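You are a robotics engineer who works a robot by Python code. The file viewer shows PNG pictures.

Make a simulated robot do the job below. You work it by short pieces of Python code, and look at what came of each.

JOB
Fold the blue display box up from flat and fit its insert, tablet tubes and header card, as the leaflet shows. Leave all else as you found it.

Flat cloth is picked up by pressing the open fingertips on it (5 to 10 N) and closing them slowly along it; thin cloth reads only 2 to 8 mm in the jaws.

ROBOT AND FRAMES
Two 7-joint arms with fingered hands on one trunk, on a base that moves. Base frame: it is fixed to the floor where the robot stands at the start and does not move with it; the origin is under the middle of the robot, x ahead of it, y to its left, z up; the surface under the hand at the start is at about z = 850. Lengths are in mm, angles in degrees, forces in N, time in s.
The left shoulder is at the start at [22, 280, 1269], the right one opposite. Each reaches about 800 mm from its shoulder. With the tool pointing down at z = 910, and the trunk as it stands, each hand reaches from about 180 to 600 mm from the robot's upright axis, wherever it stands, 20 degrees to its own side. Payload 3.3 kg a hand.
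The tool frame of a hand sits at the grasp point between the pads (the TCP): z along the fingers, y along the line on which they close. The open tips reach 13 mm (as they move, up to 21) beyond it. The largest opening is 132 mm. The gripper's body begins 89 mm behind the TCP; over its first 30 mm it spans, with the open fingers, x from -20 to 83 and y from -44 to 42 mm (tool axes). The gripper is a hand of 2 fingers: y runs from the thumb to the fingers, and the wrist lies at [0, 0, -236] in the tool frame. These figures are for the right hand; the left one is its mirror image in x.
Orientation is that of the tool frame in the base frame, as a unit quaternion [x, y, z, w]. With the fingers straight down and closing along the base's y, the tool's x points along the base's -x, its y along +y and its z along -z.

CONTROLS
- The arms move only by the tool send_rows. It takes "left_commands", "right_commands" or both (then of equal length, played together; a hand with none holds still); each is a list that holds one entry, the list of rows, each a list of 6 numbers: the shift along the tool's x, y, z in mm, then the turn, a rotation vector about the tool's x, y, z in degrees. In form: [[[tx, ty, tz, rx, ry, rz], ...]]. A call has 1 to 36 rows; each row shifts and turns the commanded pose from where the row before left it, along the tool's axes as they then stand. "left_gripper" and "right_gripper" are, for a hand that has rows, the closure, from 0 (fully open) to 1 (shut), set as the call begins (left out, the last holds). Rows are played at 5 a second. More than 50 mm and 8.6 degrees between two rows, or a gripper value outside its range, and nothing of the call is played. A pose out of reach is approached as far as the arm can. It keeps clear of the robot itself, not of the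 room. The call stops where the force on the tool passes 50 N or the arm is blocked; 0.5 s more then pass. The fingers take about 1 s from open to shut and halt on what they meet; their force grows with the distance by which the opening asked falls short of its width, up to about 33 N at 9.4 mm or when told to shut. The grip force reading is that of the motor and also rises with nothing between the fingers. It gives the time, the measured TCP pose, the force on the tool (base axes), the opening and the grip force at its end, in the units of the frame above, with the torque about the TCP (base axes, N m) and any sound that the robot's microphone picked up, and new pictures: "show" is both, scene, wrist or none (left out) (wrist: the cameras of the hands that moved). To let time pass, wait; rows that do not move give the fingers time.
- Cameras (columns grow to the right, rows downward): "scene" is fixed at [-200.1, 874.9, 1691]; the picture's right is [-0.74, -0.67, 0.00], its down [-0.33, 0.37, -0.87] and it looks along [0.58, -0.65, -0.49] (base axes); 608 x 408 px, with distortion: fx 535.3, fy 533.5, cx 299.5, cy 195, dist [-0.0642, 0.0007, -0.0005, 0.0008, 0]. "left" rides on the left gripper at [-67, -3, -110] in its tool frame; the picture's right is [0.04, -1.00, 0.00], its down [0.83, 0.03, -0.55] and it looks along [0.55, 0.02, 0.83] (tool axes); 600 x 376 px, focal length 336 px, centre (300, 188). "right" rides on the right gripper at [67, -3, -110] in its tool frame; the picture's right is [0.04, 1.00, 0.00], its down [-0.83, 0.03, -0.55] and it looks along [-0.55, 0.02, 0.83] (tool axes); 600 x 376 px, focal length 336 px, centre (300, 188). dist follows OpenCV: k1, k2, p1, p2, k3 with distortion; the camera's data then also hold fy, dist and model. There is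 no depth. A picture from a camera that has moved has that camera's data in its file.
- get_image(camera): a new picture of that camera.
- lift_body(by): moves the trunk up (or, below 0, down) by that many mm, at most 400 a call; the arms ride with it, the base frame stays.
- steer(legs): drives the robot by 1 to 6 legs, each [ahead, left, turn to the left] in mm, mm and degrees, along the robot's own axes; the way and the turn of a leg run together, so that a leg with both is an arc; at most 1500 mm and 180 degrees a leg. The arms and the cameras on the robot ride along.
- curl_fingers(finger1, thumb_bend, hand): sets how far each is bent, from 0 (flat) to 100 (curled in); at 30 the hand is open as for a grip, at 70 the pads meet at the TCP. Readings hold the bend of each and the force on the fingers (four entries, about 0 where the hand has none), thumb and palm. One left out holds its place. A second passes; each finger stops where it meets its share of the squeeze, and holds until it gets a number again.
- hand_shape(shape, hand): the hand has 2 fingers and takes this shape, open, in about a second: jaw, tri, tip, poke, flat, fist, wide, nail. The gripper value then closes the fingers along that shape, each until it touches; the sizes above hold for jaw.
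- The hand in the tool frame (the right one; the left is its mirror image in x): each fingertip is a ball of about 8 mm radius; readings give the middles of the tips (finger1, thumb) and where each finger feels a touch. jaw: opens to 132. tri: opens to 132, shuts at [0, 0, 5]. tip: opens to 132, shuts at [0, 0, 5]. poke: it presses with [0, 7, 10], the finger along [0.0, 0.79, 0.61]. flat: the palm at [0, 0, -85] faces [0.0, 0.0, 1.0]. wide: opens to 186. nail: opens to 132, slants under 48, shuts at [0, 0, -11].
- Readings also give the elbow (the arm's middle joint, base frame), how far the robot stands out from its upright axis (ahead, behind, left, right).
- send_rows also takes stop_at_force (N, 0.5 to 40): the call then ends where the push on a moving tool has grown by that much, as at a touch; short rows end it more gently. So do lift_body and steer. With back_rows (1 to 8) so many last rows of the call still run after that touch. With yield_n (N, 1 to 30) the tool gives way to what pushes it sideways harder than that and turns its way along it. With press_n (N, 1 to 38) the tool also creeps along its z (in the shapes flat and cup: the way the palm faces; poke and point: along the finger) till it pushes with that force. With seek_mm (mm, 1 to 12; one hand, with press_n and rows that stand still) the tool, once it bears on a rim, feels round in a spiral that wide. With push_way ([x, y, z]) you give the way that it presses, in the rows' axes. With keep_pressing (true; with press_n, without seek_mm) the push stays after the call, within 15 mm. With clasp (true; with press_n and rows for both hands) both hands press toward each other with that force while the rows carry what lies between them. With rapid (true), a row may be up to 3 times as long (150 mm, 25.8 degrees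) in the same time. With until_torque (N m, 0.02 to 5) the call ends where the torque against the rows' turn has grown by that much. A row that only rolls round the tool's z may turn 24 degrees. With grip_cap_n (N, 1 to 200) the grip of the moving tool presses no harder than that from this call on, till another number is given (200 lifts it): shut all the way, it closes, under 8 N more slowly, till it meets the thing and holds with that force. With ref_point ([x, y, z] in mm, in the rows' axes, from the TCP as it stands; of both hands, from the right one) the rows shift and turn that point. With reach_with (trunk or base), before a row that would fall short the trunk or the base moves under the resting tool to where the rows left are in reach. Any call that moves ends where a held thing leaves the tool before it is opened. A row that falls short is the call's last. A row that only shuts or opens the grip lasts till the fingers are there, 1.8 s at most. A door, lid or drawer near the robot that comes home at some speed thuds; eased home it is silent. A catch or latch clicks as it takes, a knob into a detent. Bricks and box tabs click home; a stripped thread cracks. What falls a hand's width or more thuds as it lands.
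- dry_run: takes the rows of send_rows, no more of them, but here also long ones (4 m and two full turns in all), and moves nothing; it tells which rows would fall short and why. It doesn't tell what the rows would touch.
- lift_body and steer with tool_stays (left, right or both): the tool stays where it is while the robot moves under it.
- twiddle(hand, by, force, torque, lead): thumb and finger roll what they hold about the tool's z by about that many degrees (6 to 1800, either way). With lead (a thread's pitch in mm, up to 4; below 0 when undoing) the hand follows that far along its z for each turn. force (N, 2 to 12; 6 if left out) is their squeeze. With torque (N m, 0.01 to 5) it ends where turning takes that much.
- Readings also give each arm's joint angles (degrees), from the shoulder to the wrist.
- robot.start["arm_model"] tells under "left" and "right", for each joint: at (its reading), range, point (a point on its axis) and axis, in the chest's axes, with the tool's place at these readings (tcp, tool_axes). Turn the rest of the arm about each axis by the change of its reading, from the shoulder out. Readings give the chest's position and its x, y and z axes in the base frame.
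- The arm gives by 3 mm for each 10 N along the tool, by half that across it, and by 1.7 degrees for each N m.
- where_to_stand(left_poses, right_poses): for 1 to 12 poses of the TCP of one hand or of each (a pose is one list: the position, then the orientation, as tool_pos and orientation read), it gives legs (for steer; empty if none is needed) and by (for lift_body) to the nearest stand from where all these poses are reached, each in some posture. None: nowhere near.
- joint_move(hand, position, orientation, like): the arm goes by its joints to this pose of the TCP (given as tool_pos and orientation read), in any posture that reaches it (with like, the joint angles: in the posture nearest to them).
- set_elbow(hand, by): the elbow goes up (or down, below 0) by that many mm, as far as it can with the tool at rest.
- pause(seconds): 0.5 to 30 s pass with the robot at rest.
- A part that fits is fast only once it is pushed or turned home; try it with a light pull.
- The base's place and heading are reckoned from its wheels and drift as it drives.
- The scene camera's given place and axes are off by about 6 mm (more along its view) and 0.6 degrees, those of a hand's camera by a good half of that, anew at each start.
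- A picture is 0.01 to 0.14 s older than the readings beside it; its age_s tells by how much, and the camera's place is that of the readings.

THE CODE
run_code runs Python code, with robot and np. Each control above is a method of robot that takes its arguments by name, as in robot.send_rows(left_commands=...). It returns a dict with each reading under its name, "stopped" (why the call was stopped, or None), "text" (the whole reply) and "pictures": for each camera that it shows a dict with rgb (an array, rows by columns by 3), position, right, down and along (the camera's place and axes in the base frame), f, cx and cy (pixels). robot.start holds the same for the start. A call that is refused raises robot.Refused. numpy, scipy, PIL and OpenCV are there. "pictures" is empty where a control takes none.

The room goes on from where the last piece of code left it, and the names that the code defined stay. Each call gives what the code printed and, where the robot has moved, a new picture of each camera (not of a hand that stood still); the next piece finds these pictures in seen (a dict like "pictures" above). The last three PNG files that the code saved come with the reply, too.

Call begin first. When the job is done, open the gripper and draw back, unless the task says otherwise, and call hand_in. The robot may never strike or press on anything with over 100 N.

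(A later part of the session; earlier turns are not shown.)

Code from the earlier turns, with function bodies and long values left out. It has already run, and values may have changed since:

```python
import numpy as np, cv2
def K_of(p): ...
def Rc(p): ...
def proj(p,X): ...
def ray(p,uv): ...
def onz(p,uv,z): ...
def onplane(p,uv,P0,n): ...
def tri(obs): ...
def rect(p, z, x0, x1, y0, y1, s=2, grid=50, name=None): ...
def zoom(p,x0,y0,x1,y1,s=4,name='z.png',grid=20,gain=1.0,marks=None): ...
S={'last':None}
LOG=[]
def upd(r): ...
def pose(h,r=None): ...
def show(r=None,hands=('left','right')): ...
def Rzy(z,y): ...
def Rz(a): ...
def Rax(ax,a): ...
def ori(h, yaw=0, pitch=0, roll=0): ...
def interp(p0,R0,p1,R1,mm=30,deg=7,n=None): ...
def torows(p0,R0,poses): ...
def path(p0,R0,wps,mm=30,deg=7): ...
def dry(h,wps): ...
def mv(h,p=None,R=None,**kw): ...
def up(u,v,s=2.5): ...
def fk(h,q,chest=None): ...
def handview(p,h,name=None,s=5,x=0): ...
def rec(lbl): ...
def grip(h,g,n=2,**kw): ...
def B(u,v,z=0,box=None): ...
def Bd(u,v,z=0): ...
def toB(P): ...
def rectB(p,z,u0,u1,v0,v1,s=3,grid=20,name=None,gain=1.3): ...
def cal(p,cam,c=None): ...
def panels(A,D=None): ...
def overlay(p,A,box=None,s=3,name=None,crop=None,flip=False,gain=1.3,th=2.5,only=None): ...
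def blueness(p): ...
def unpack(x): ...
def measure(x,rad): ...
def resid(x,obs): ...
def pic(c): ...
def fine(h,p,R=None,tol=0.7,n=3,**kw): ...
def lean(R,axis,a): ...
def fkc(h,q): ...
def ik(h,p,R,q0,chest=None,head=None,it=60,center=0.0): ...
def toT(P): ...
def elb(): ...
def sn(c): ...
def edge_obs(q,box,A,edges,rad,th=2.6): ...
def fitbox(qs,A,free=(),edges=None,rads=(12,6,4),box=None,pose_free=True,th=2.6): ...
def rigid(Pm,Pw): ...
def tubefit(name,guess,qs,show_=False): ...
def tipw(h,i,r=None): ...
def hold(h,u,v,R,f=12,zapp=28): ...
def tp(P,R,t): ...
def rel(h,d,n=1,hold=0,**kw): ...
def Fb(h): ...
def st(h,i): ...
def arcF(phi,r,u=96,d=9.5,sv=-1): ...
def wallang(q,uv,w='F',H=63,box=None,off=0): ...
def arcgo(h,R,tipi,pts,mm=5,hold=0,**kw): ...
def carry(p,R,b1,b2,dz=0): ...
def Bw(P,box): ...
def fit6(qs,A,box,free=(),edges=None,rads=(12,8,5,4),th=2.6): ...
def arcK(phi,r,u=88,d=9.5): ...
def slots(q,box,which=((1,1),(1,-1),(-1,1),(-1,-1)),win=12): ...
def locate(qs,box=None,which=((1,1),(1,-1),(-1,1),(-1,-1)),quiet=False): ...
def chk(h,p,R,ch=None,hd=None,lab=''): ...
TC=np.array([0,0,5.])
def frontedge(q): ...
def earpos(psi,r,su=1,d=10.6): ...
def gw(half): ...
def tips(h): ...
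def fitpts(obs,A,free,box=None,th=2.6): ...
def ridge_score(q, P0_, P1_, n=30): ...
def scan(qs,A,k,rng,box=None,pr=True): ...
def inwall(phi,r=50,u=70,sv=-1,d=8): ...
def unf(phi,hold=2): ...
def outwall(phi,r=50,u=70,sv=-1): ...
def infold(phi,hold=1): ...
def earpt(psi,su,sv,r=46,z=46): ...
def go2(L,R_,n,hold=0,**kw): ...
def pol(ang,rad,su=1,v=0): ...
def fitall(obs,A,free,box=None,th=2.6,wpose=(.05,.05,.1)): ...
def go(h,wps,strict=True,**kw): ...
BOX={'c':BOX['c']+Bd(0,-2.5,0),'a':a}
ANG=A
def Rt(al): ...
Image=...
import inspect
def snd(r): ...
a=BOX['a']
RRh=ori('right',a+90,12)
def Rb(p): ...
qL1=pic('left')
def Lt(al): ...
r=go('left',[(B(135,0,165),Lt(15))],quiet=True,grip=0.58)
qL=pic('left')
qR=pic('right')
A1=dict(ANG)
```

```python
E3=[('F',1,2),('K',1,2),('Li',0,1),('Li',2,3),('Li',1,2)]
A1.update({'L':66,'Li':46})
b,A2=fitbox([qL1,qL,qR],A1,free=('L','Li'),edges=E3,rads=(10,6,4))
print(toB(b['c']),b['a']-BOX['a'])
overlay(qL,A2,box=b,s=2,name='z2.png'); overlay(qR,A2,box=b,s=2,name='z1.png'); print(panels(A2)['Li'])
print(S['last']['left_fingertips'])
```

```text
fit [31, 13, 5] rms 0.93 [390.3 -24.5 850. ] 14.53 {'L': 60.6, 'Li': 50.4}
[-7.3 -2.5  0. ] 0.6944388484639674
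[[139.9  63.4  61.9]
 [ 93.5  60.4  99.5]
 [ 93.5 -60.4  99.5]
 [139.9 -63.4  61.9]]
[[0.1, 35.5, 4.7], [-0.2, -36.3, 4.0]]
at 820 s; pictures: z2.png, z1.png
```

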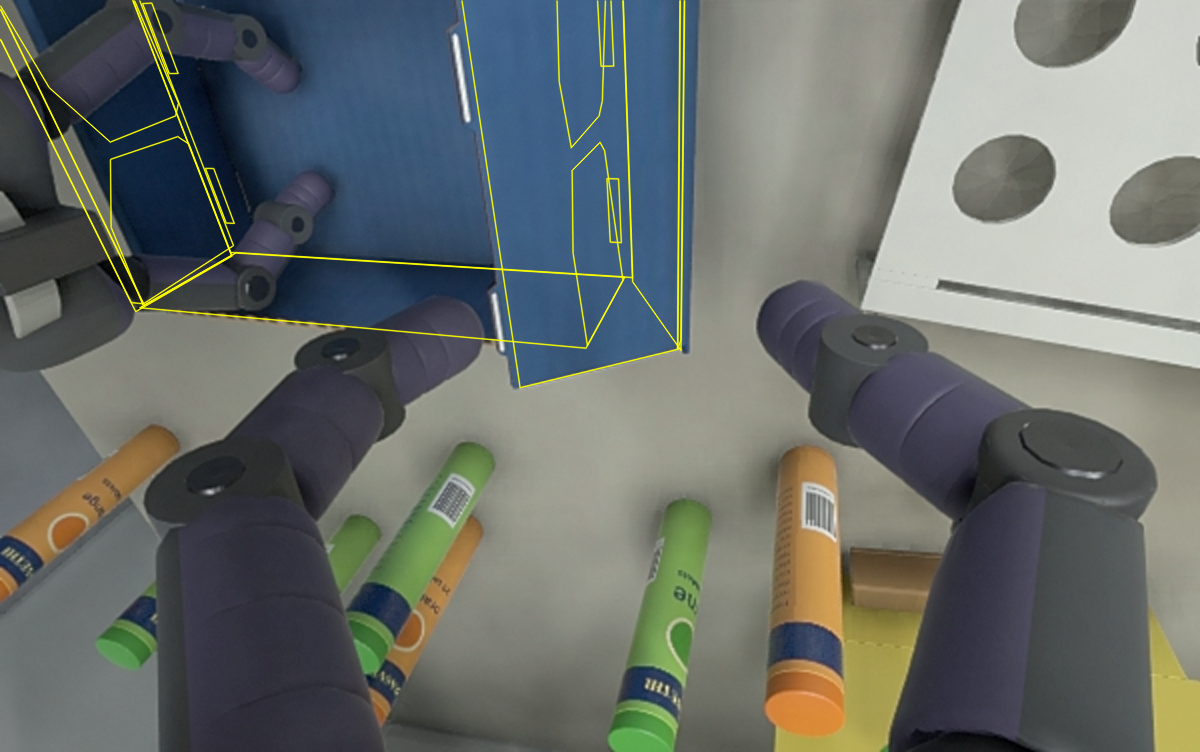

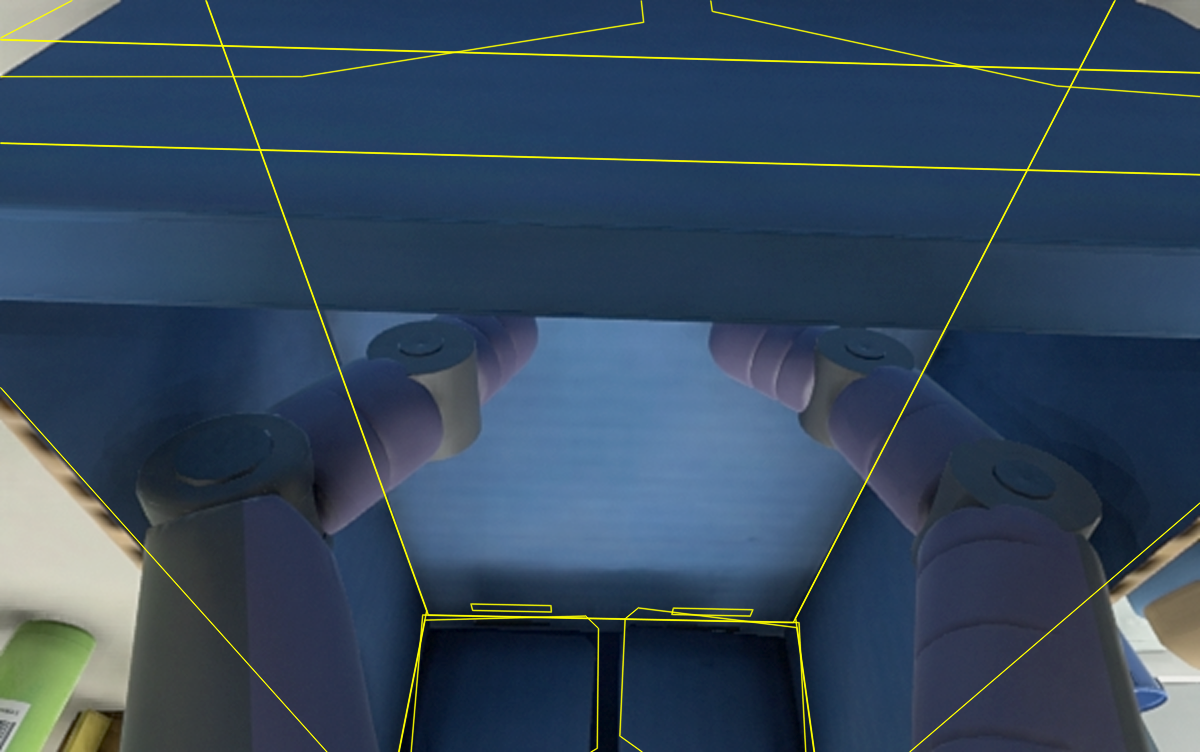

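```python
zoom(qL,60,0,180,170,s=6,name='z1.png',gain=2.0); zoom(qR,180,280,420,340,s=5,name='z2.png',gain=2.2); zoom(qL1,220,230,400,320,s=6,name='z3.png',gain=2.0)
```

```text
at 820 s; pictures: z1.png, z2.png, z3.png
```

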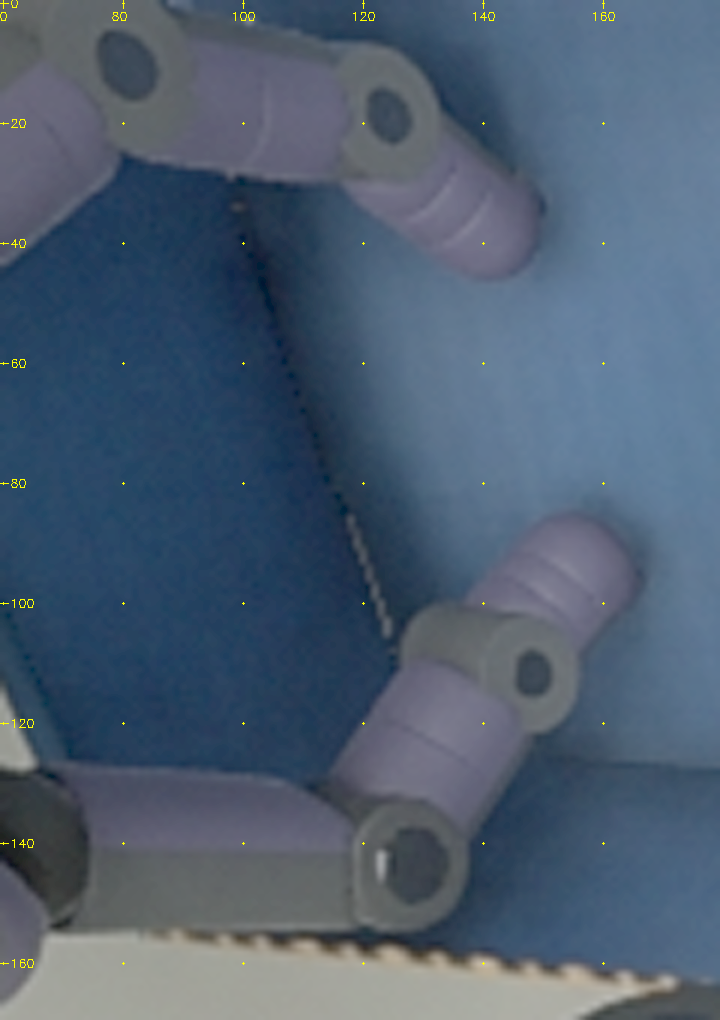

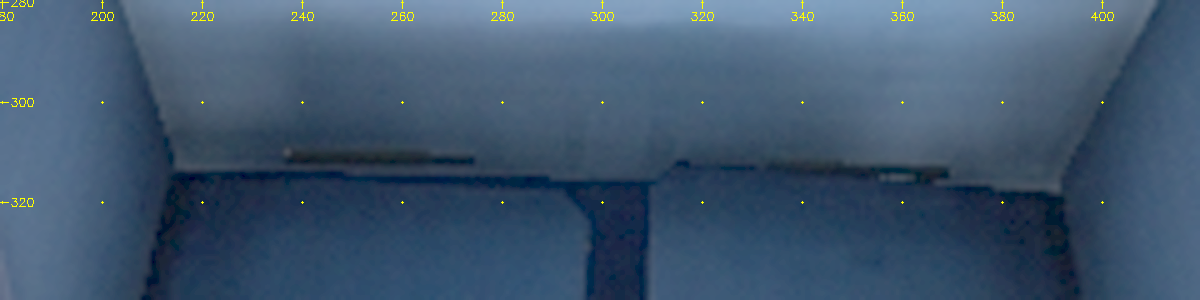

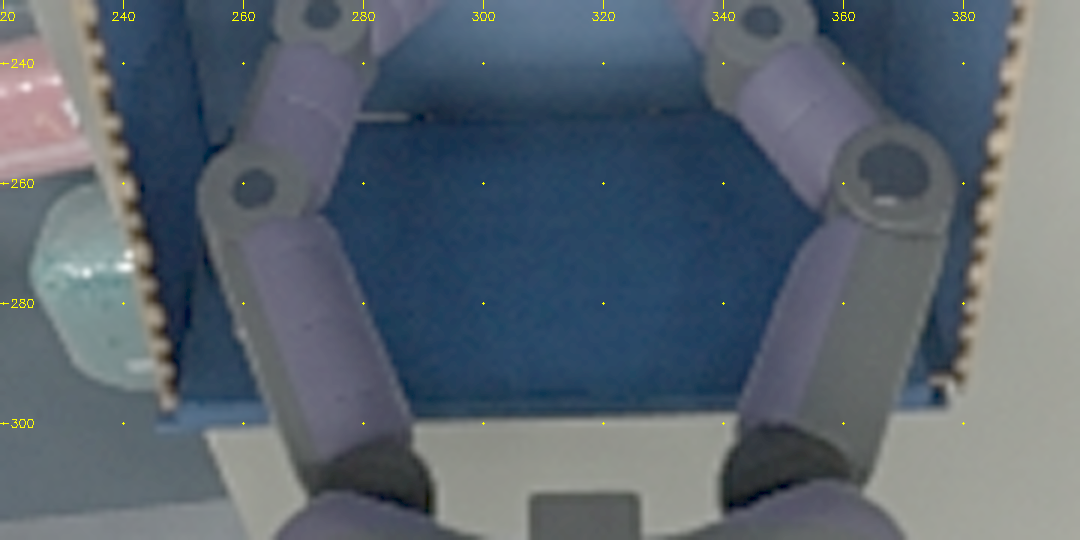

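```python
for q,px,ex in [(qR,(236.5,310.5),(102,49)),(qR,(274.5,311.5),(102,22)),(qR,(369,314.5),(102,-49)),(qL,(117.5,85),(-100.5,25)),(qL,(124,106),(-100.5,46)),(qL1,(287.5,249),(-100.5,-25))]:
    print(toB(onz(q,px,852.6)),ex)
```

```text
[107.4  46.    2.6] (102, 49)
[107.5  18.2   2.6] (102, 22)
[108.5 -51.6   2.6] (102, -49)
[-93.5  21.1   2.6] (-100.5, 25)
[-94.4  42.3   2.6] (-100.5, 46)
[-94.9 -29.3   2.6] (-100.5, -25)
at 820 s; pictures: none, as the robot has not moved
```

```python
BOX['c']=B(6,-3.5,0); BOX['a']-=0.4; a=BOX['a']
T1=np.array([0,35.5,4.7])
r=go('left',[tp(B(112,0,135),Lt(15),T1)],quiet=True,mm=10); tips('left')
for (u,z,al) in [(103,106,15),(80,98,15),(64,90,15),(56,80,15),(55,66,15)]:
    r=go('left',[tp(B(u,0,z),Lt(al),T1)],quiet=True,mm=4,stop_at_force=10); snd(r); tips('left')
    if r['stopped']: break
print('R F',Fb('right')); qR=pic('right'); Image.fromarray(qR['rgb']).save('z1.png')
```

```text
tips [111.4   2.  135.9] [181.    1.8 118.3] F [-0.4 -0.3 -0.7] ff 0.0 0.0 
  tips [104.3  -0.3 106.1] [173.8  -0.5  87.9] F [-0.1 -0.2 -0.1] ff 0.1 0.0 
  tips [77.8 -0.5 97.6] [147.3  -0.7  80.5] F [-0.2 -0.3 -0.2] ff 0.4 0.1 
  tips [63.6  1.3 88.7] [133.9  -0.2  70.6] F [-0.6 -0.1  0. ] ff 0.7 0.0 
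  tips [55.1  0.1 80.9] [125.5  -0.4  63.1] F [ 0.4 -0.3  1.2] ff 0.8 0.1 
  tips [53.6 -0.  66.3] [124.   -0.6  48.6] F [ 0.2 -0.5  1.8] ff 1.1 0.1 
R F [ 0.2 -0.4 16.8]
at 830 s; pictures: scene, left, z1.png
```

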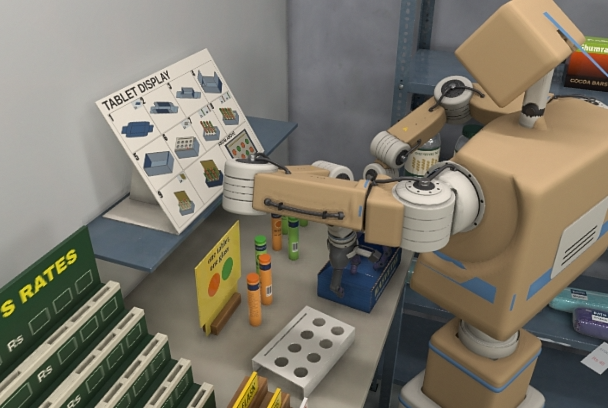

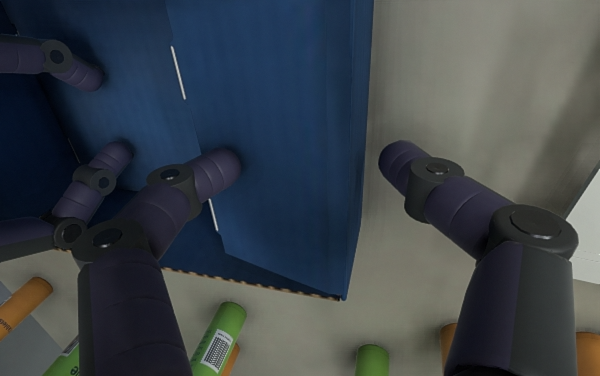

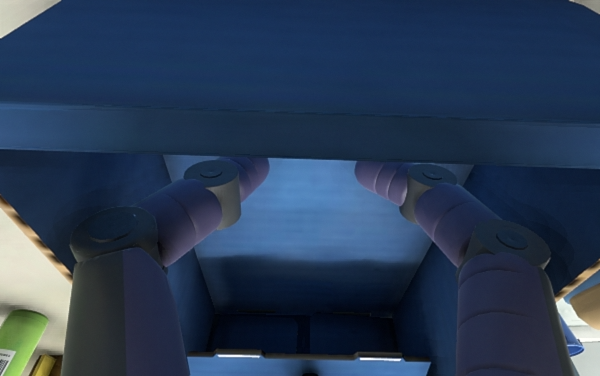

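```python
for (u,z,al) in [(56,54,11),(58,43,6)]:
    r=go('left',[tp(B(u,0,z),Lt(al),T1)],quiet=True,mm=4,stop_at_force=10); snd(r); tips('left')
r=go('left',[(B(95,0,42),Lt(3))],quiet=True,mm=1.5,grip=0.72,grip_cap_n=14,hold=2); snd(r); tips('left')
r=go('left',[(B(96,0,31),Lt(0))],quiet=True,mm=2,stop_at_force=10); snd(r); tips('left')
print('R F',Fb('right')); qR=pic('right'); Image.fromarray(qR['rgb']).save('z1.png')
```

```text
tips [56.5 -0.4 54.4] [126.6  -0.4  41.5] F [ 0.2 -0.1  1.4] ff 0.9 0.0 
  tips [58.2  1.5 44.8] [129.5   1.2  36.4] F [-0.3 -0.5  1.9] ff 2.1 0.1 
  tips [61.3  1.2 36.4] [114.3  -0.3  36.6] F [-2.9 -0.6  0.4] ff 2.7 0.0 
  tips [73.4  1.  28.3] [124.6   0.7  28.3] F [-1.1 -0.8  1.6] ff 2.3 0.0 
R F [-0.1  0.4 17.2]
at 835 s; pictures: scene, left, z1.png
```

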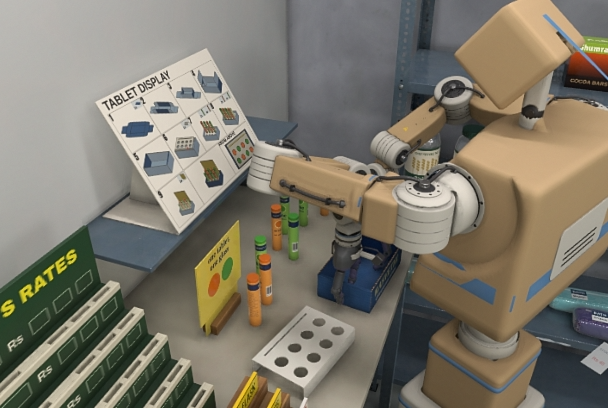

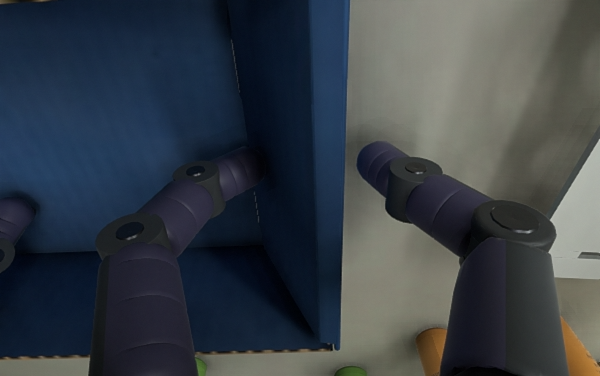

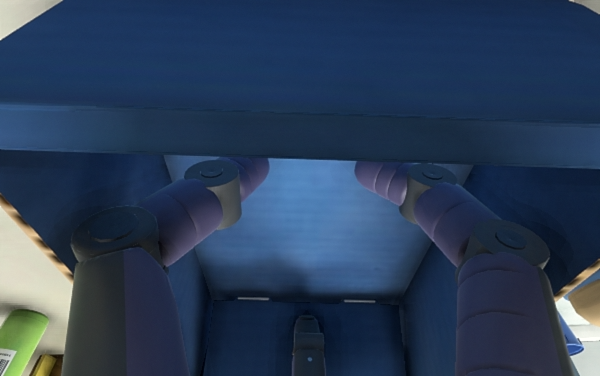

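```python
r=go('left',[(B(102,0,29),Lt(0))],quiet=True,mm=1,grip=0.84,grip_cap_n=10,hold=3); snd(r); tips('left'); print(r['left_grip_width'])
r=go('left',[(B(104.5,0,29),Lt(0))],quiet=True,mm=1,grip=1.0,grip_cap_n=12,hold=5); snd(r); tips('left'); print(r['left_grip_width'])
for cap in [16,20,25]:
    if 'click' in r['text'] or r['left_grip_width']<14: break
    r=grip('left',1.0,n=6,grip_cap_n=cap); snd(r); print(cap,r['left_grip_width'],r['left_finger_force']); tips('left')
print('R F',Fb('right')); qR=pic('right'); zoom(qR,180,270,420,376,s=5,name='z2.png',gain=2.0)
```

```text
tips [79.3 -0.5 25.7] [113.7  -0.1  27.4] F [-4.7  1.5  5.7] ff 12.0 5.6 
24.2
  tips [80.5  1.  24.3] [115.8   0.1  26.3] F [-9.9  1.3  9. ] ff 17.0 4.7 
23.9
16 24.7 15.8
  tips [81.7  0.1 24.4] [115.3   0.7  27.4] F [-9.7  1.7  8.4] ff 20.3 8.2 
20 24.1 19.6
  tips [81.9  0.1 24.4] [115.5   0.8  27.4] F [-11.    0.7   8.7] ff 22.3 10.7 
   >> heard: click, click
25 18.0 25.0
  tips [94.6 -0.  23.3] [113.9  -0.2  25.4] F [-4.5  1.3  3.3] ff 19.9 15.0 
R F [ 1.4 -1.3 15.9]
at 845 s; pictures: scene, left, z2.png
```

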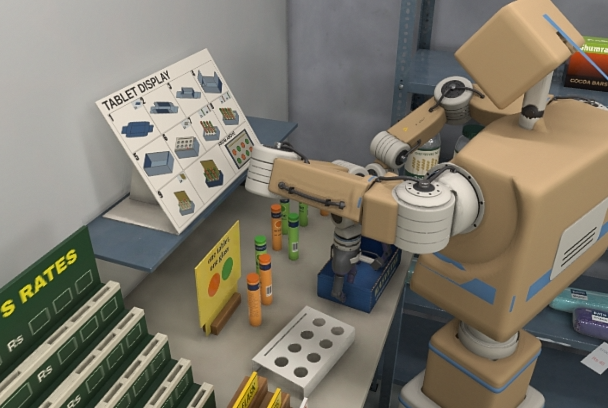

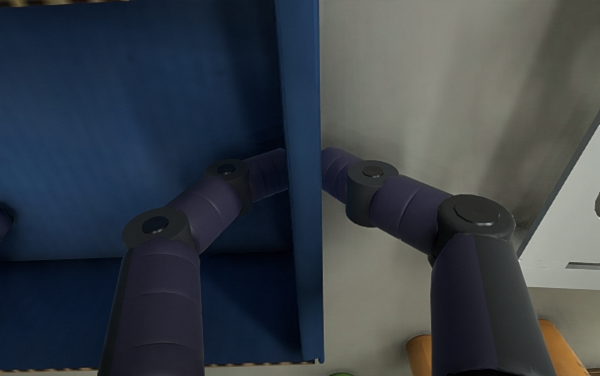

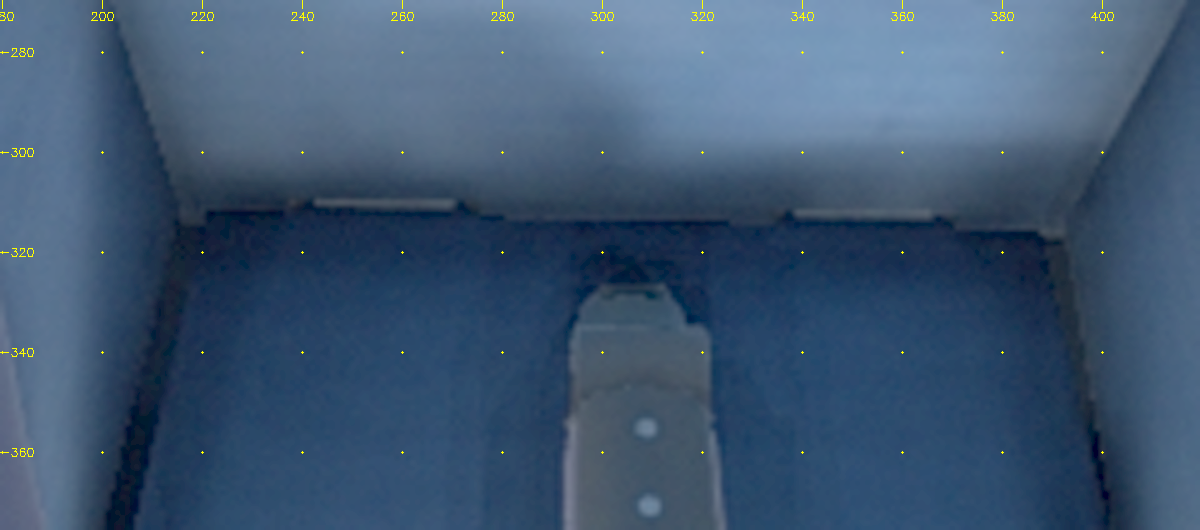

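```python
for cap in [12,4]:
    r=grip('left',1.0,n=4,grip_cap_n=cap); snd(r); tips('left')
r=grip('left',0.72,n=4,grip_cap_n=10); snd(r); tips('left')
r=mv('left',B(105,0,120),Lt(0),quiet=True); snd(r)
qR=pic('right'); zoom(qR,180,270,420,376,s=5,name='z2.png',gain=2.0)
r=rel('right',[0,0,12],n=3); snd(r)
r=mv('right',B(-50,0,120),RRh,quiet=True); snd(r)
r=mv('right',B(-150,0,170),RRh,quiet=True); snd(r); elb()
qR=pic('right')
r=go('left',[(B(120,-20,190),ori('left',a,-5))],quiet=True,grip=0.0); elb()
qL=pic('left')
```

```text
tips [93.8  1.1 24.8] [114.9  -0.3  24.3] F [-4.3  1.2  4.9] ff 9.6 5.2 
   >> stopped in row 4 (left hand): the held thing left the tool; the commanded pose is now the measured one
  tips [93.8  0.2 23.2] [117.8   0.3  23. ] F [-1.8 -0.   0.7] ff 2.0 0.1 stopped in row 4 (left hand): the held thing left the tool; the commanded pose is now the measured one
  tips [79.3  0.2 20.5] [133.8  -0.4  21.3] F [-0.2  0.6 -0.4] ff 0.0 0.0 
  elbows T: L [ 467.2  110.2 1349.6] R [ 142.2 -464.5 1374.4] base [49.6, -30.6, -7.7] chest [60.5, -30.6, 1278.0]
  elbows T: L [ 459.8  152.2 1385.7] R [ 142.4 -463.1 1377.2] base [49.6, -30.6, -7.7] chest [60.1, -30.4, 1278.0]
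at 855 s; pictures: scene, right, left, z2.png
```

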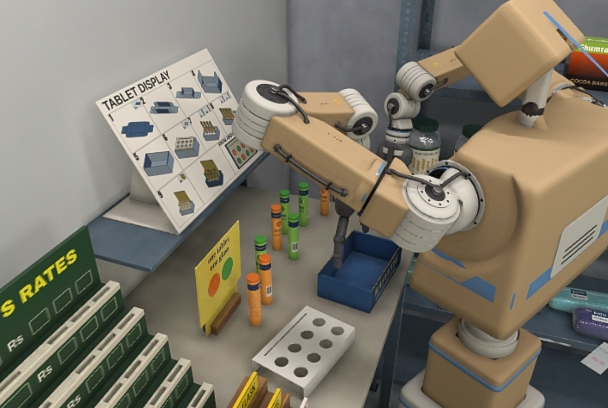

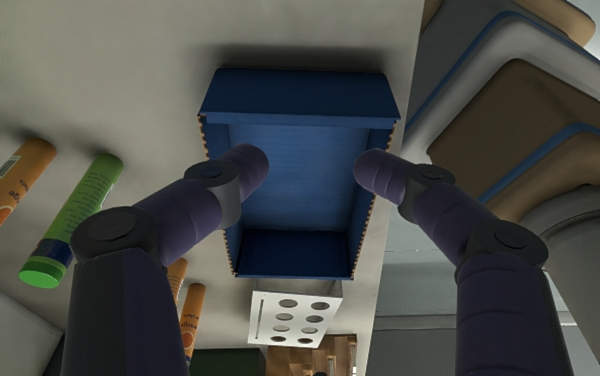

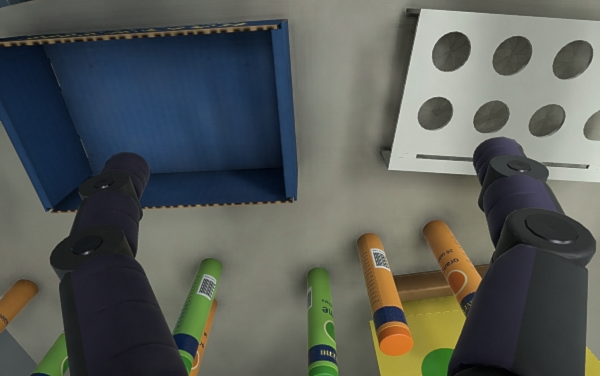

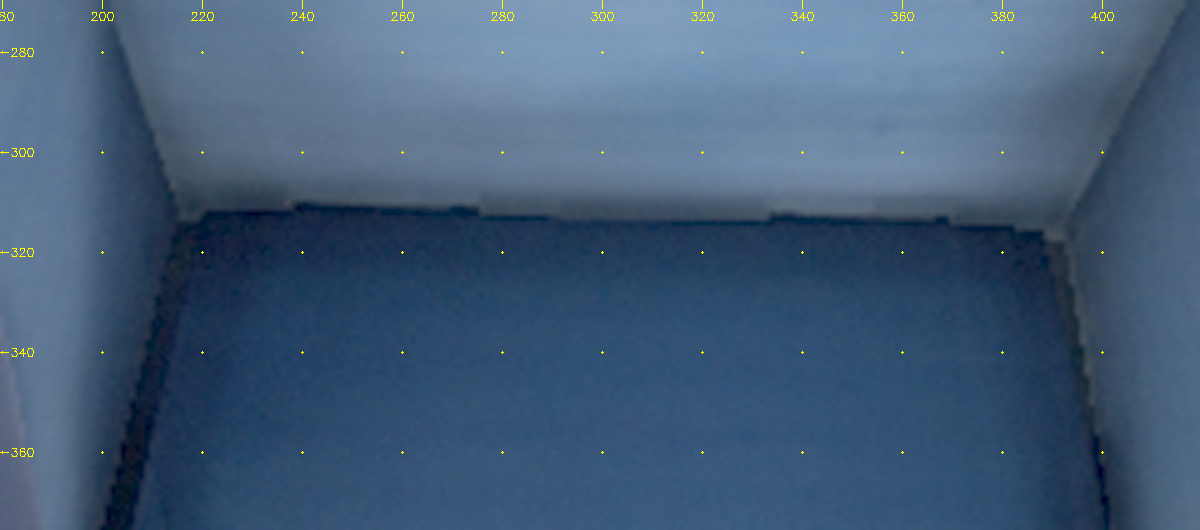

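```python
cI1=qL
r=go('left',[(B(20,0,130),ori('left',a-90,8))],quiet=True,grip=0.3); elb()
qL=pic('left'); cBx=qL
zoom(qL,200,130,420,280,s=5,name='z1.png',gain=1.8)
r=go('left',[(B(60,0,175),ori('left',a-60,0)),(np.array([335,262,1030]),ori('left',7,-12))],quiet=True,grip=0.0); elb()
cI2=pic('left'); zoom(cI2,0,0,600,376,s=2,name='z2.png',grid=50)
```

```text
elbows T: L [ 452.4   72.7 1360. ] R [ 142.4 -463.1 1377.2] base [49.6, -30.6, -7.7] chest [58.9, -31.4, 1280.2]
  elbows T: L [ 442.7  309.8 1375.7] R [ 144.7 -466.1 1378.7] base [49.6, -30.6, -7.8] chest [59.0, -29.1, 1278.7]
at 861 s; pictures: scene, left, z1.png, z2.png
```

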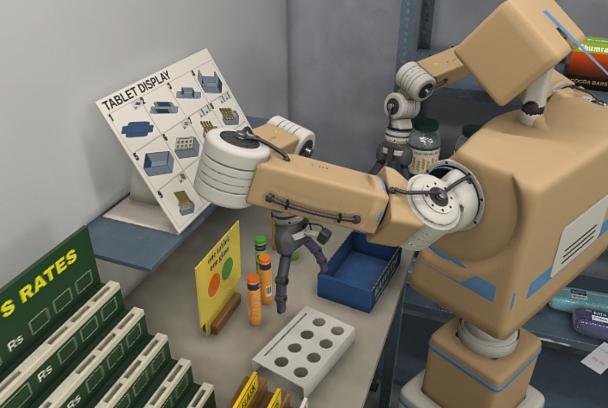

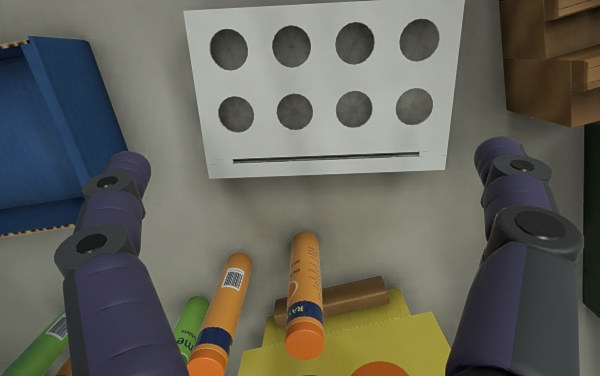

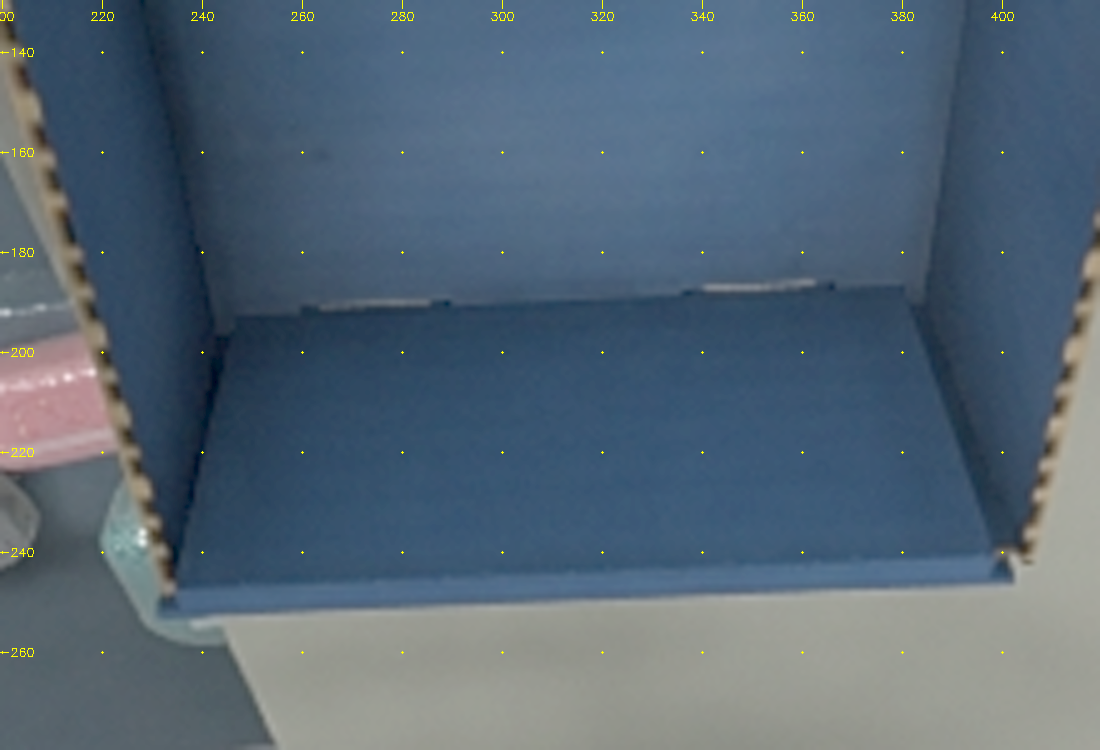

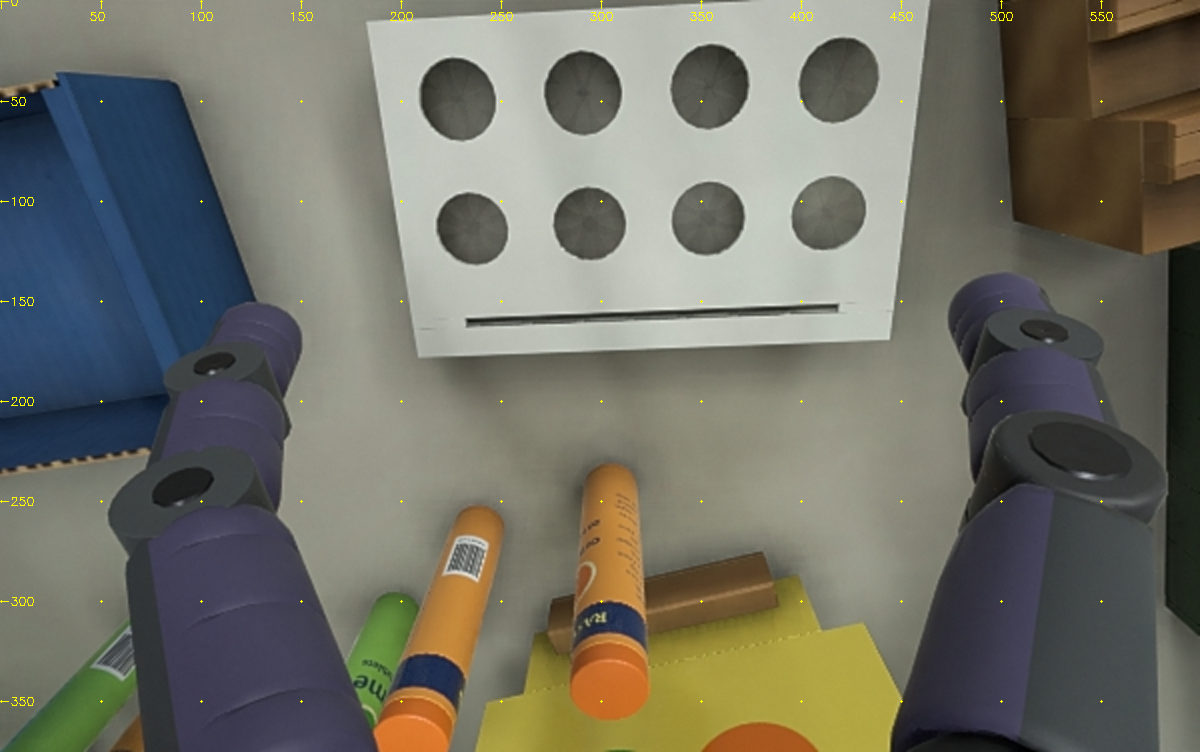

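```python
r=go('left',[(np.array([290,262,1030]),ori('left',7,-14))],quiet=True); cI3=pic('left')
r=go('left',[(np.array([310,215,1030]),ori('left',40,-5))],quiet=True); cI4=pic('left'); elb()
def holes(q,thr=None,amin=250,amax=6000):
    g=cv2.cvtColor(q['rgb'],cv2.COLOR_RGB2GRAY); hsv=cv2.cvtColor(q['rgb'],cv2.COLOR_RGB2HSV)
    up=cv2.resize(g,None,fx=4,fy=4,interpolation=cv2.INTER_CUBIC)
    out=[]
    t=thr or 165
    cs,hi=cv2.findContours((up>t).astype(np.uint8),cv2.RETR_CCOMP,cv2.CHAIN_APPROX_NONE)
    for c,h_ in zip(cs,hi[0]):
        if h_[3]<0: continue
        A=cv2.contourArea(c)/16
        if amin<A<amax and len(c)>20:
            e=cv2.fitEllipse(c); 
            if abs(np.pi*e[1][0]*e[1][1]/4/16/A-1)<0.04 and min(e[1])/max(e[1])>.35: out.append((c[:,0,:]+.5)/4-.5)
    return out
for q in [cI1,cI2,cI3,cI4]:
    H=holes(q); print(len(H))
    for c in H:
        P=np.array([onz(q,p,890) for p in c[::4]])[:,:2]
        Am=np.c_[2*P,np.ones(len(P))]; s=np.linalg.lstsq(Am,(P**2).sum(1),rcond=None)[0]; print('  ',s[:2].round(1),'d',round(2*np.sqrt(s[2]+s[0]**2+s[1]**2),1))
zoom(cI3,0,0,600,376,s=2,name='z1.png',grid=50); zoom(cI4,0,0,600,376,s=2,name='z2.png',grid=50)
```

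```text
SHORT left [-13.1  33.6   1.4] chest axes: [[0.991, -0.133, -0.0126], [0.133, 0.9911, -0.0015], [0.0127, -0.0002, 0.9999]]
Traceback (most recent call last):
  File "code130", line 2, in <module>
    r=go('left',[(np.array([310,215,1030]),ori('left',40,-5))],quiet=True); cI4=pic('left'); elb()
  File "code91", line 5, in go
    if strict and goal and not r['stopped'] and 'press_n' not in kw and np.linalg.norm(pose(h)[0]-np.array(goal[-1][0]))>9: raise RuntimeError('fell short '+h+' '+str(pose(h)[0]-np.array(goal[-1][0])))
                                                                                                                            ^^^^^^^^^^^^^^^^^^^^^^^^^^^^^^^^^^^^^^^^^^^^^^^^^^^^^^^^^^^^^^^^^^^^^^^^^^^^^
RuntimeError: fell short left [-13.1  33.6   1.4]
at 864 s; pictures: scene, left
```

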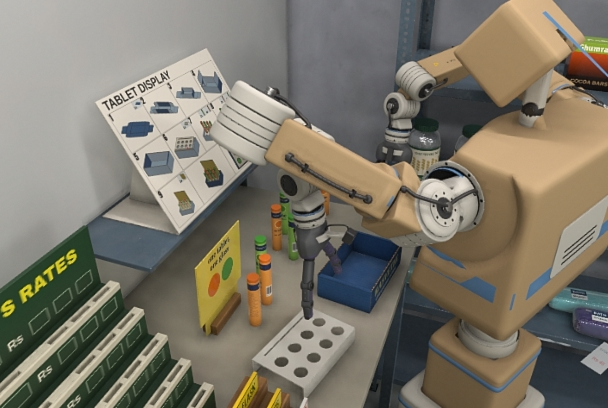

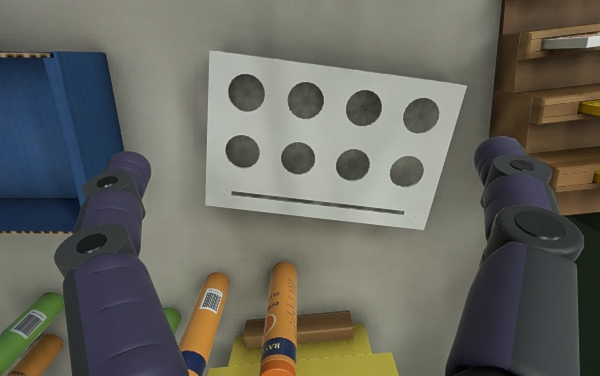

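```python
print(LOG[-1][:1500]); print([j['range'] for j in robot.start['arm_model']['left']['joints']] if 'joints' in robot.start['arm_model']['left'] else robot.start['arm_model']['left'].keys())
cI4=pic('left'); elb()
def holes(q,thr=None,amin=250,amax=6000):
    g=cv2.cvtColor(q['rgb'],cv2.COLOR_RGB2GRAY)
    up=cv2.resize(g,None,fx=4,fy=4,interpolation=cv2.INTER_CUBIC)
    out=[]
    t=thr or 150
    cs,hi=cv2.findContours((up>t).astype(np.uint8),cv2.RETR_CCOMP,cv2.CHAIN_APPROX_NONE)
    for c,h_ in zip(cs,hi[0]):
        if h_[3]<0: continue
        A=cv2.contourArea(c)/16
        if amin<A<amax and len(c)>20:
            e=cv2.fitEllipse(c); 
            if abs(np.pi*e[1][0]*e[1][1]/4/16/A-1)<0.04 and min(e[1])/max(e[1])>.35: out.append((c[:,0,:]+.5)/4-.5)
    return out
def circ(P):
    Am=np.c_[2*P,np.ones(len(P))]; s=np.linalg.lstsq(Am,(P**2).sum(1),rcond=None)[0]; return s[:2],2*np.sqrt(s[2]+s[0]**2+s[1]**2)
for q in [cI1,cI2,cI3,cI4]:
    H=holes(q); print(len(H),q['position'])
    for c in H:
        P=np.array([onz(q,p,890) for p in c[::4]])[:,:2]
        cc,d=circ(P); print('  ',cc.round(1),'d',round(d,1))
```

```text
t: 864.0
left_tool_pos: [296.9, 248.6, 1031.4]
left_orientation: [0.983, 0.148, -0.104, 0.007]
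left_force: [-0.6, -0.2, -0.1]
left_wrist_torque: [0.03, -0.03, 0.04]
left_grip_width: 132.4
left_finger_force: 0.0
left_shape: jaw
left_bend: [30.0, 30.0]
left_finger forces: [0.1, 0.0, 0.1, 0.0, 0.1, 0.1]
left_fingertips: [[-0.4, 73.9, 4.6], [-0.6, -74.4, 4.8]]
left_joint angles: [145.1, 47.0, -146.5, 144.1, -53.6, 23.0, 108.4]
left_elbow: [277.5, 426.6, 1435.5]
left hand out of reach, approached as far as the arm can: row 2 (row 2: joint 3, 4 at its end (1 is at the shoulder); short by 5.0 mm and 3.0 degrees)
right_tool_pos: [421.8, -160.0, 1017.5]
right_orientation: [0.783, -0.614, -0.083, -0.066]
right_force: [-0.1, 0.1, 0.2]
right_wrist_torque: [0.0, 0.0, 0.04]
right_grip_width: 31.9
right_finger_force: 0.1
right_shape: jaw
right_bend: [60.0, 60.0]
right_finger forces: [0.1, 0.1, 0.0, 0.1, 0.1, 0.1]
right_fingertips: [[0.0, 23.7, 5.1], [-0.2, -24.9, 5.2]]
right_joint angles: [112.2, 11.6, -114.5, 94.5, -56.7, 24.9, -25.0]
right_elbow: [300.0, -381.8, 1373.8]
left joints allow a turn about the tool's z of: [280.0, -60.0]
trunk travel left (down, up): [-560.0, 201.0]
robot x, y, heading: [49.6, -30.6, -7.7]
stands out: [451.0, 309.0, 558.0, 376.0]
chest position: [58.8, -28.6, 1277.4]
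chest axes: [[0.991, -0.133, -0.0126], [0.133, 0.9911, -0.0015], [0.0127, -0.0002, 0.9999]]
dict_keys(['at', 'range', 'point', 'axis', 'slides', 'tcp', 'tool_axes'])
  elbows T: L [ 415.1  294.5 1435.5] R [ 138.4 -465.4 1373.8] base [49.6, -30.6, -7.7] chest [58.8, -28.6, 1277.4]
6 [ 283.2   90.2 1156.2]
   [326.7 296.2] d 28.3
   [332.5 251.6] d 28.4
   [338.4 206.6] d 27.9
   [280.9 290.3] d 28.3
   [286.7 245.6] d 28.6
   [292.5 200.7] d 28.1
8 [ 292.3  259.3 1152.5]
   [339.2 208.3] d 28.0
   [333.3 253.5] d 28.1
   [327.4 298.7] d 28.1
   [321.5 344. ] d 28.1
   [293.  202.3] d 28.0
   [287.2 247.5] d 28.2
   [281.3 292.7] d 28.2
   [275.3 338. ] d 28.2
8 [ 253.1  258.9 1154.8]
   [337.8 208.7] d 28.3
   [331.8 254. ] d 28.2
   [326.  299.1] d 28.2
   [320.1 344.3] d 28.1
   [291.6 202.7] d 28.2
   [285.7 247.9] d 28.4
   [279.9 293. ] d 28.3
   [273.9 338.3] d 28.3
8 [ 255.7  235.2 1154.8]
   [320.  344.6] d 28.4
   [325.9 299.4] d 28.5
   [331.8 254.1] d 28.4
   [337.7 209.1] d 28.3
   [274.  338.6] d 28.5
   [279.8 293.4] d 28.4
   [285.6 248.2] d 28.5
   [291.5 203.1] d 28.5
at 864 s; pictures: none, as the robot has not moved
```

```python
zoom(cI4,190,35,480,245,s=4,name='z1.png',grid=20)
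qR=pic('right'); zoom(qR,235,265,360,360,s=9,name='z2.png',grid=20,gain=1.3)
zoom(cI1,370,0,600,190,s=5,name='z3.png',grid=20)
```

```text
at 864 s; pictures: z1.png, z2.png, z3.png
```

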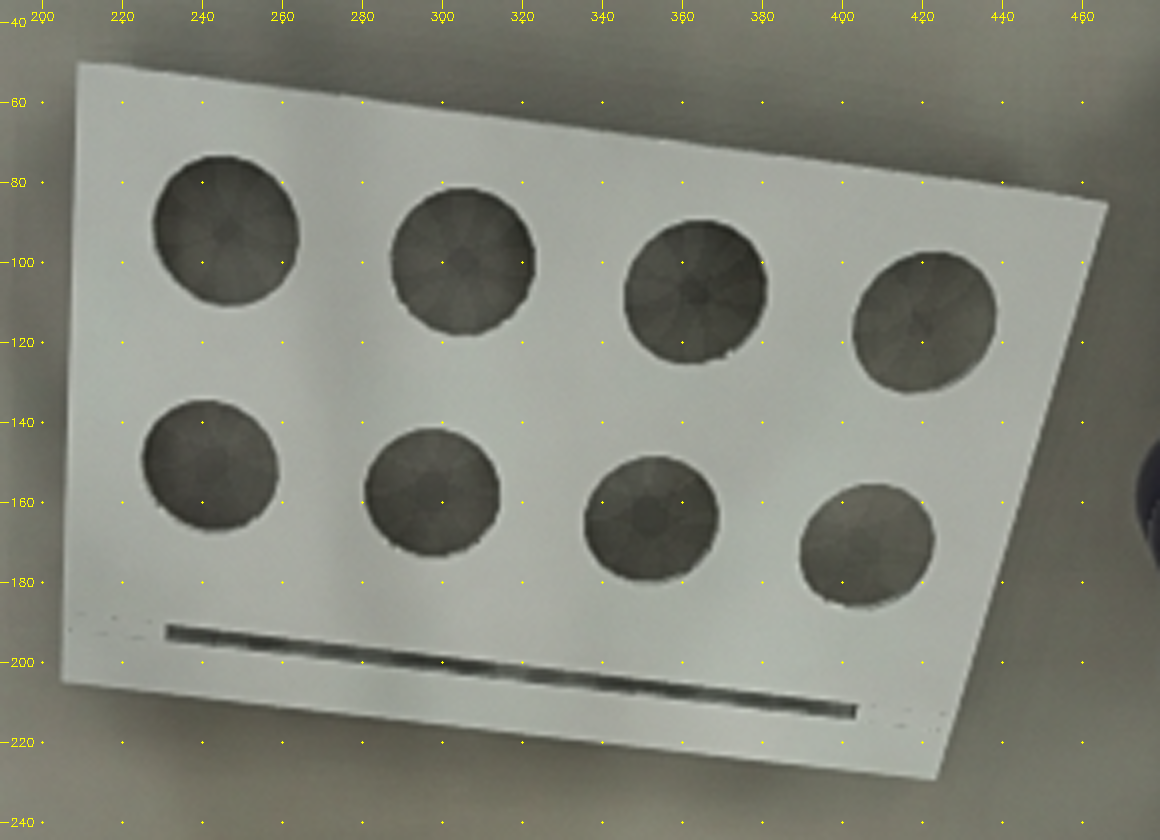

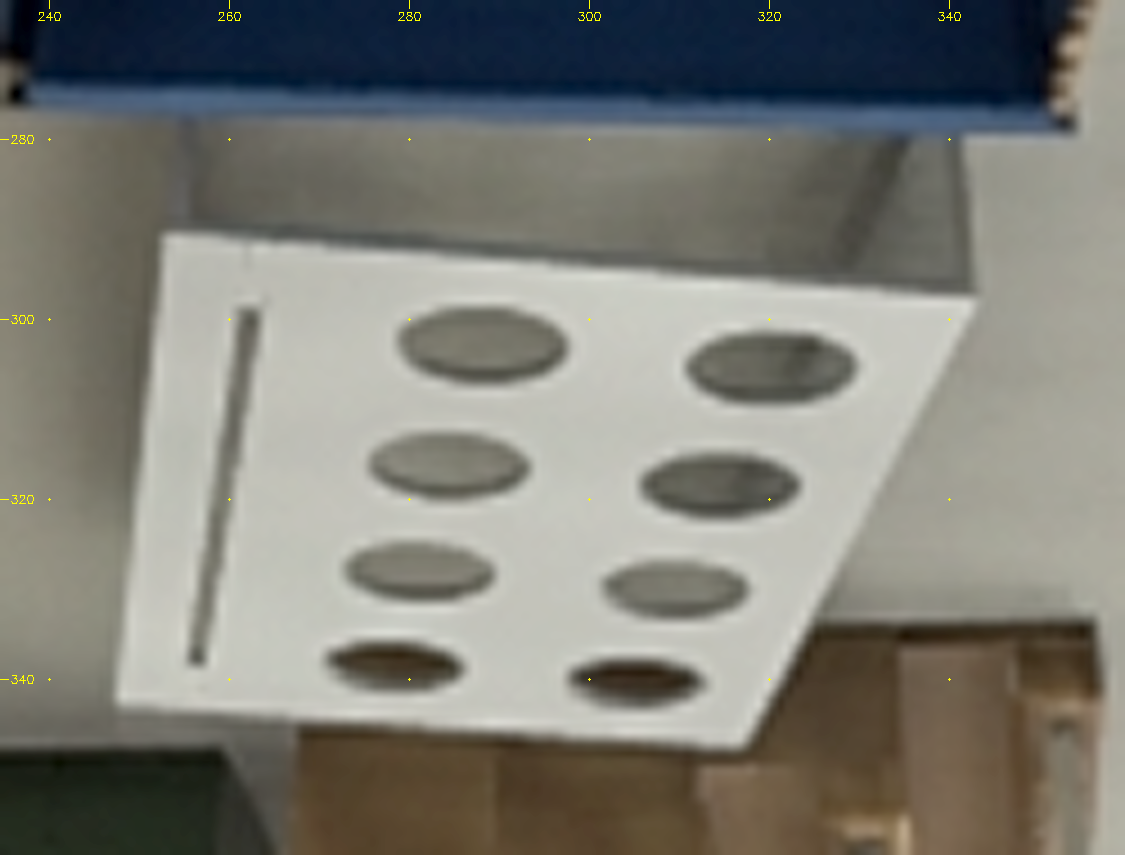

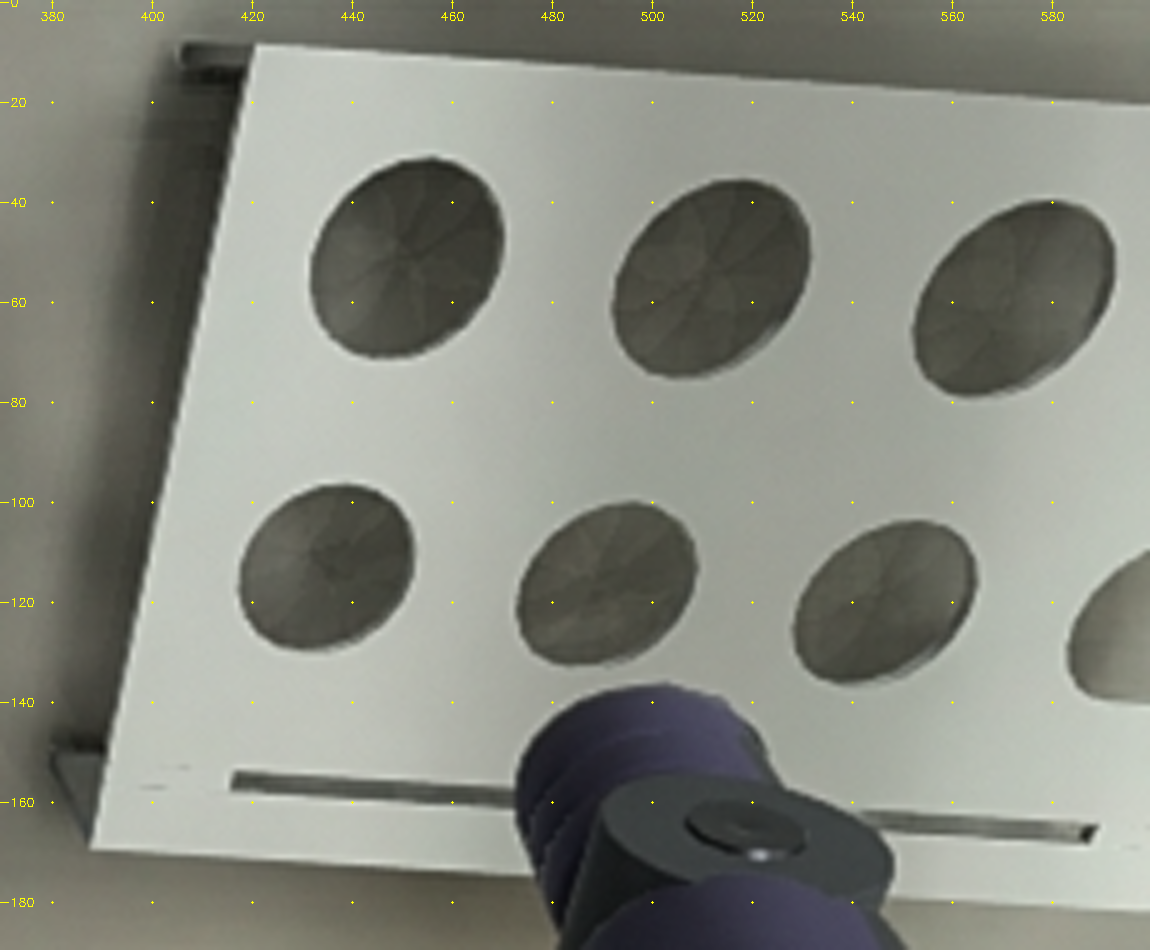

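```python
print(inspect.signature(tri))
pts4={'FR':(209,50),'FL':(466.7,85.2),'KL':(423.5,229.3),'KR':(204.8,204.8),'sR':(231,192.5),'sL':(403.7,212.4)}
pts1={'FR':(420.5,8.3),'KR':(387.6,169.3),'sR':(416,155.8),'sL':(588.7,166)}
ptsR={'FR':(342.8,297.4),'KR':(252.7,290.3),'KL':(247.4,342.9),'FL':(317.5,347.8),'sR':(262.3,299),'sL':(256.3,338.4)}
from scipy.optimize import least_squares
def tri2(obs):
    f=lambda X: np.concatenate([proj(q,X[None])[0]-np.array(p) for q,p in obs])
    s=least_squares(f,onz(obs[0][0],obs[0][1],890)); return s.x,np.abs(s.fun).max()
for k in pts4:
    obs=[(cI4,pts4[k])]+([(cI1,pts1[k])] if k in pts1 else [])+[(qR,ptsR[k])]
    X,e=tri2(obs); print(k,X.round(1),round(e,1),' z890:',onz(cI4,pts4[k],890).round(1))
C={k:onz(cI4,p,890) for k,p in pts4.items()}
print(np.linalg.norm(C['FR']-C['FL']),np.linalg.norm(C['KR']-C['KL']),np.linalg.norm(C['FR']-C['KR']),np.linalg.norm(C['FL']-C['KL']),np.linalg.norm(C['sR']-C['sL']))
print('foot',onz(cI1,(405.7,8.5),850),onz(cI1,(379.5,150),850))
```

```text
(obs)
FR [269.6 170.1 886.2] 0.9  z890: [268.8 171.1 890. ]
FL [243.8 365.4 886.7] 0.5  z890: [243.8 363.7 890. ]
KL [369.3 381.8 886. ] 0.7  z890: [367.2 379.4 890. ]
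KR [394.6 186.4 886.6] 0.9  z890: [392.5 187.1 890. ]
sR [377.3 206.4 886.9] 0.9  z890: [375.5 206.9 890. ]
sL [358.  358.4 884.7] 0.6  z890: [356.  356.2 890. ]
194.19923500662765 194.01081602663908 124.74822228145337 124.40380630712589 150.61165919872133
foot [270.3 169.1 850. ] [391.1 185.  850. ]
at 864 s; pictures: none, as the robot has not moved
```

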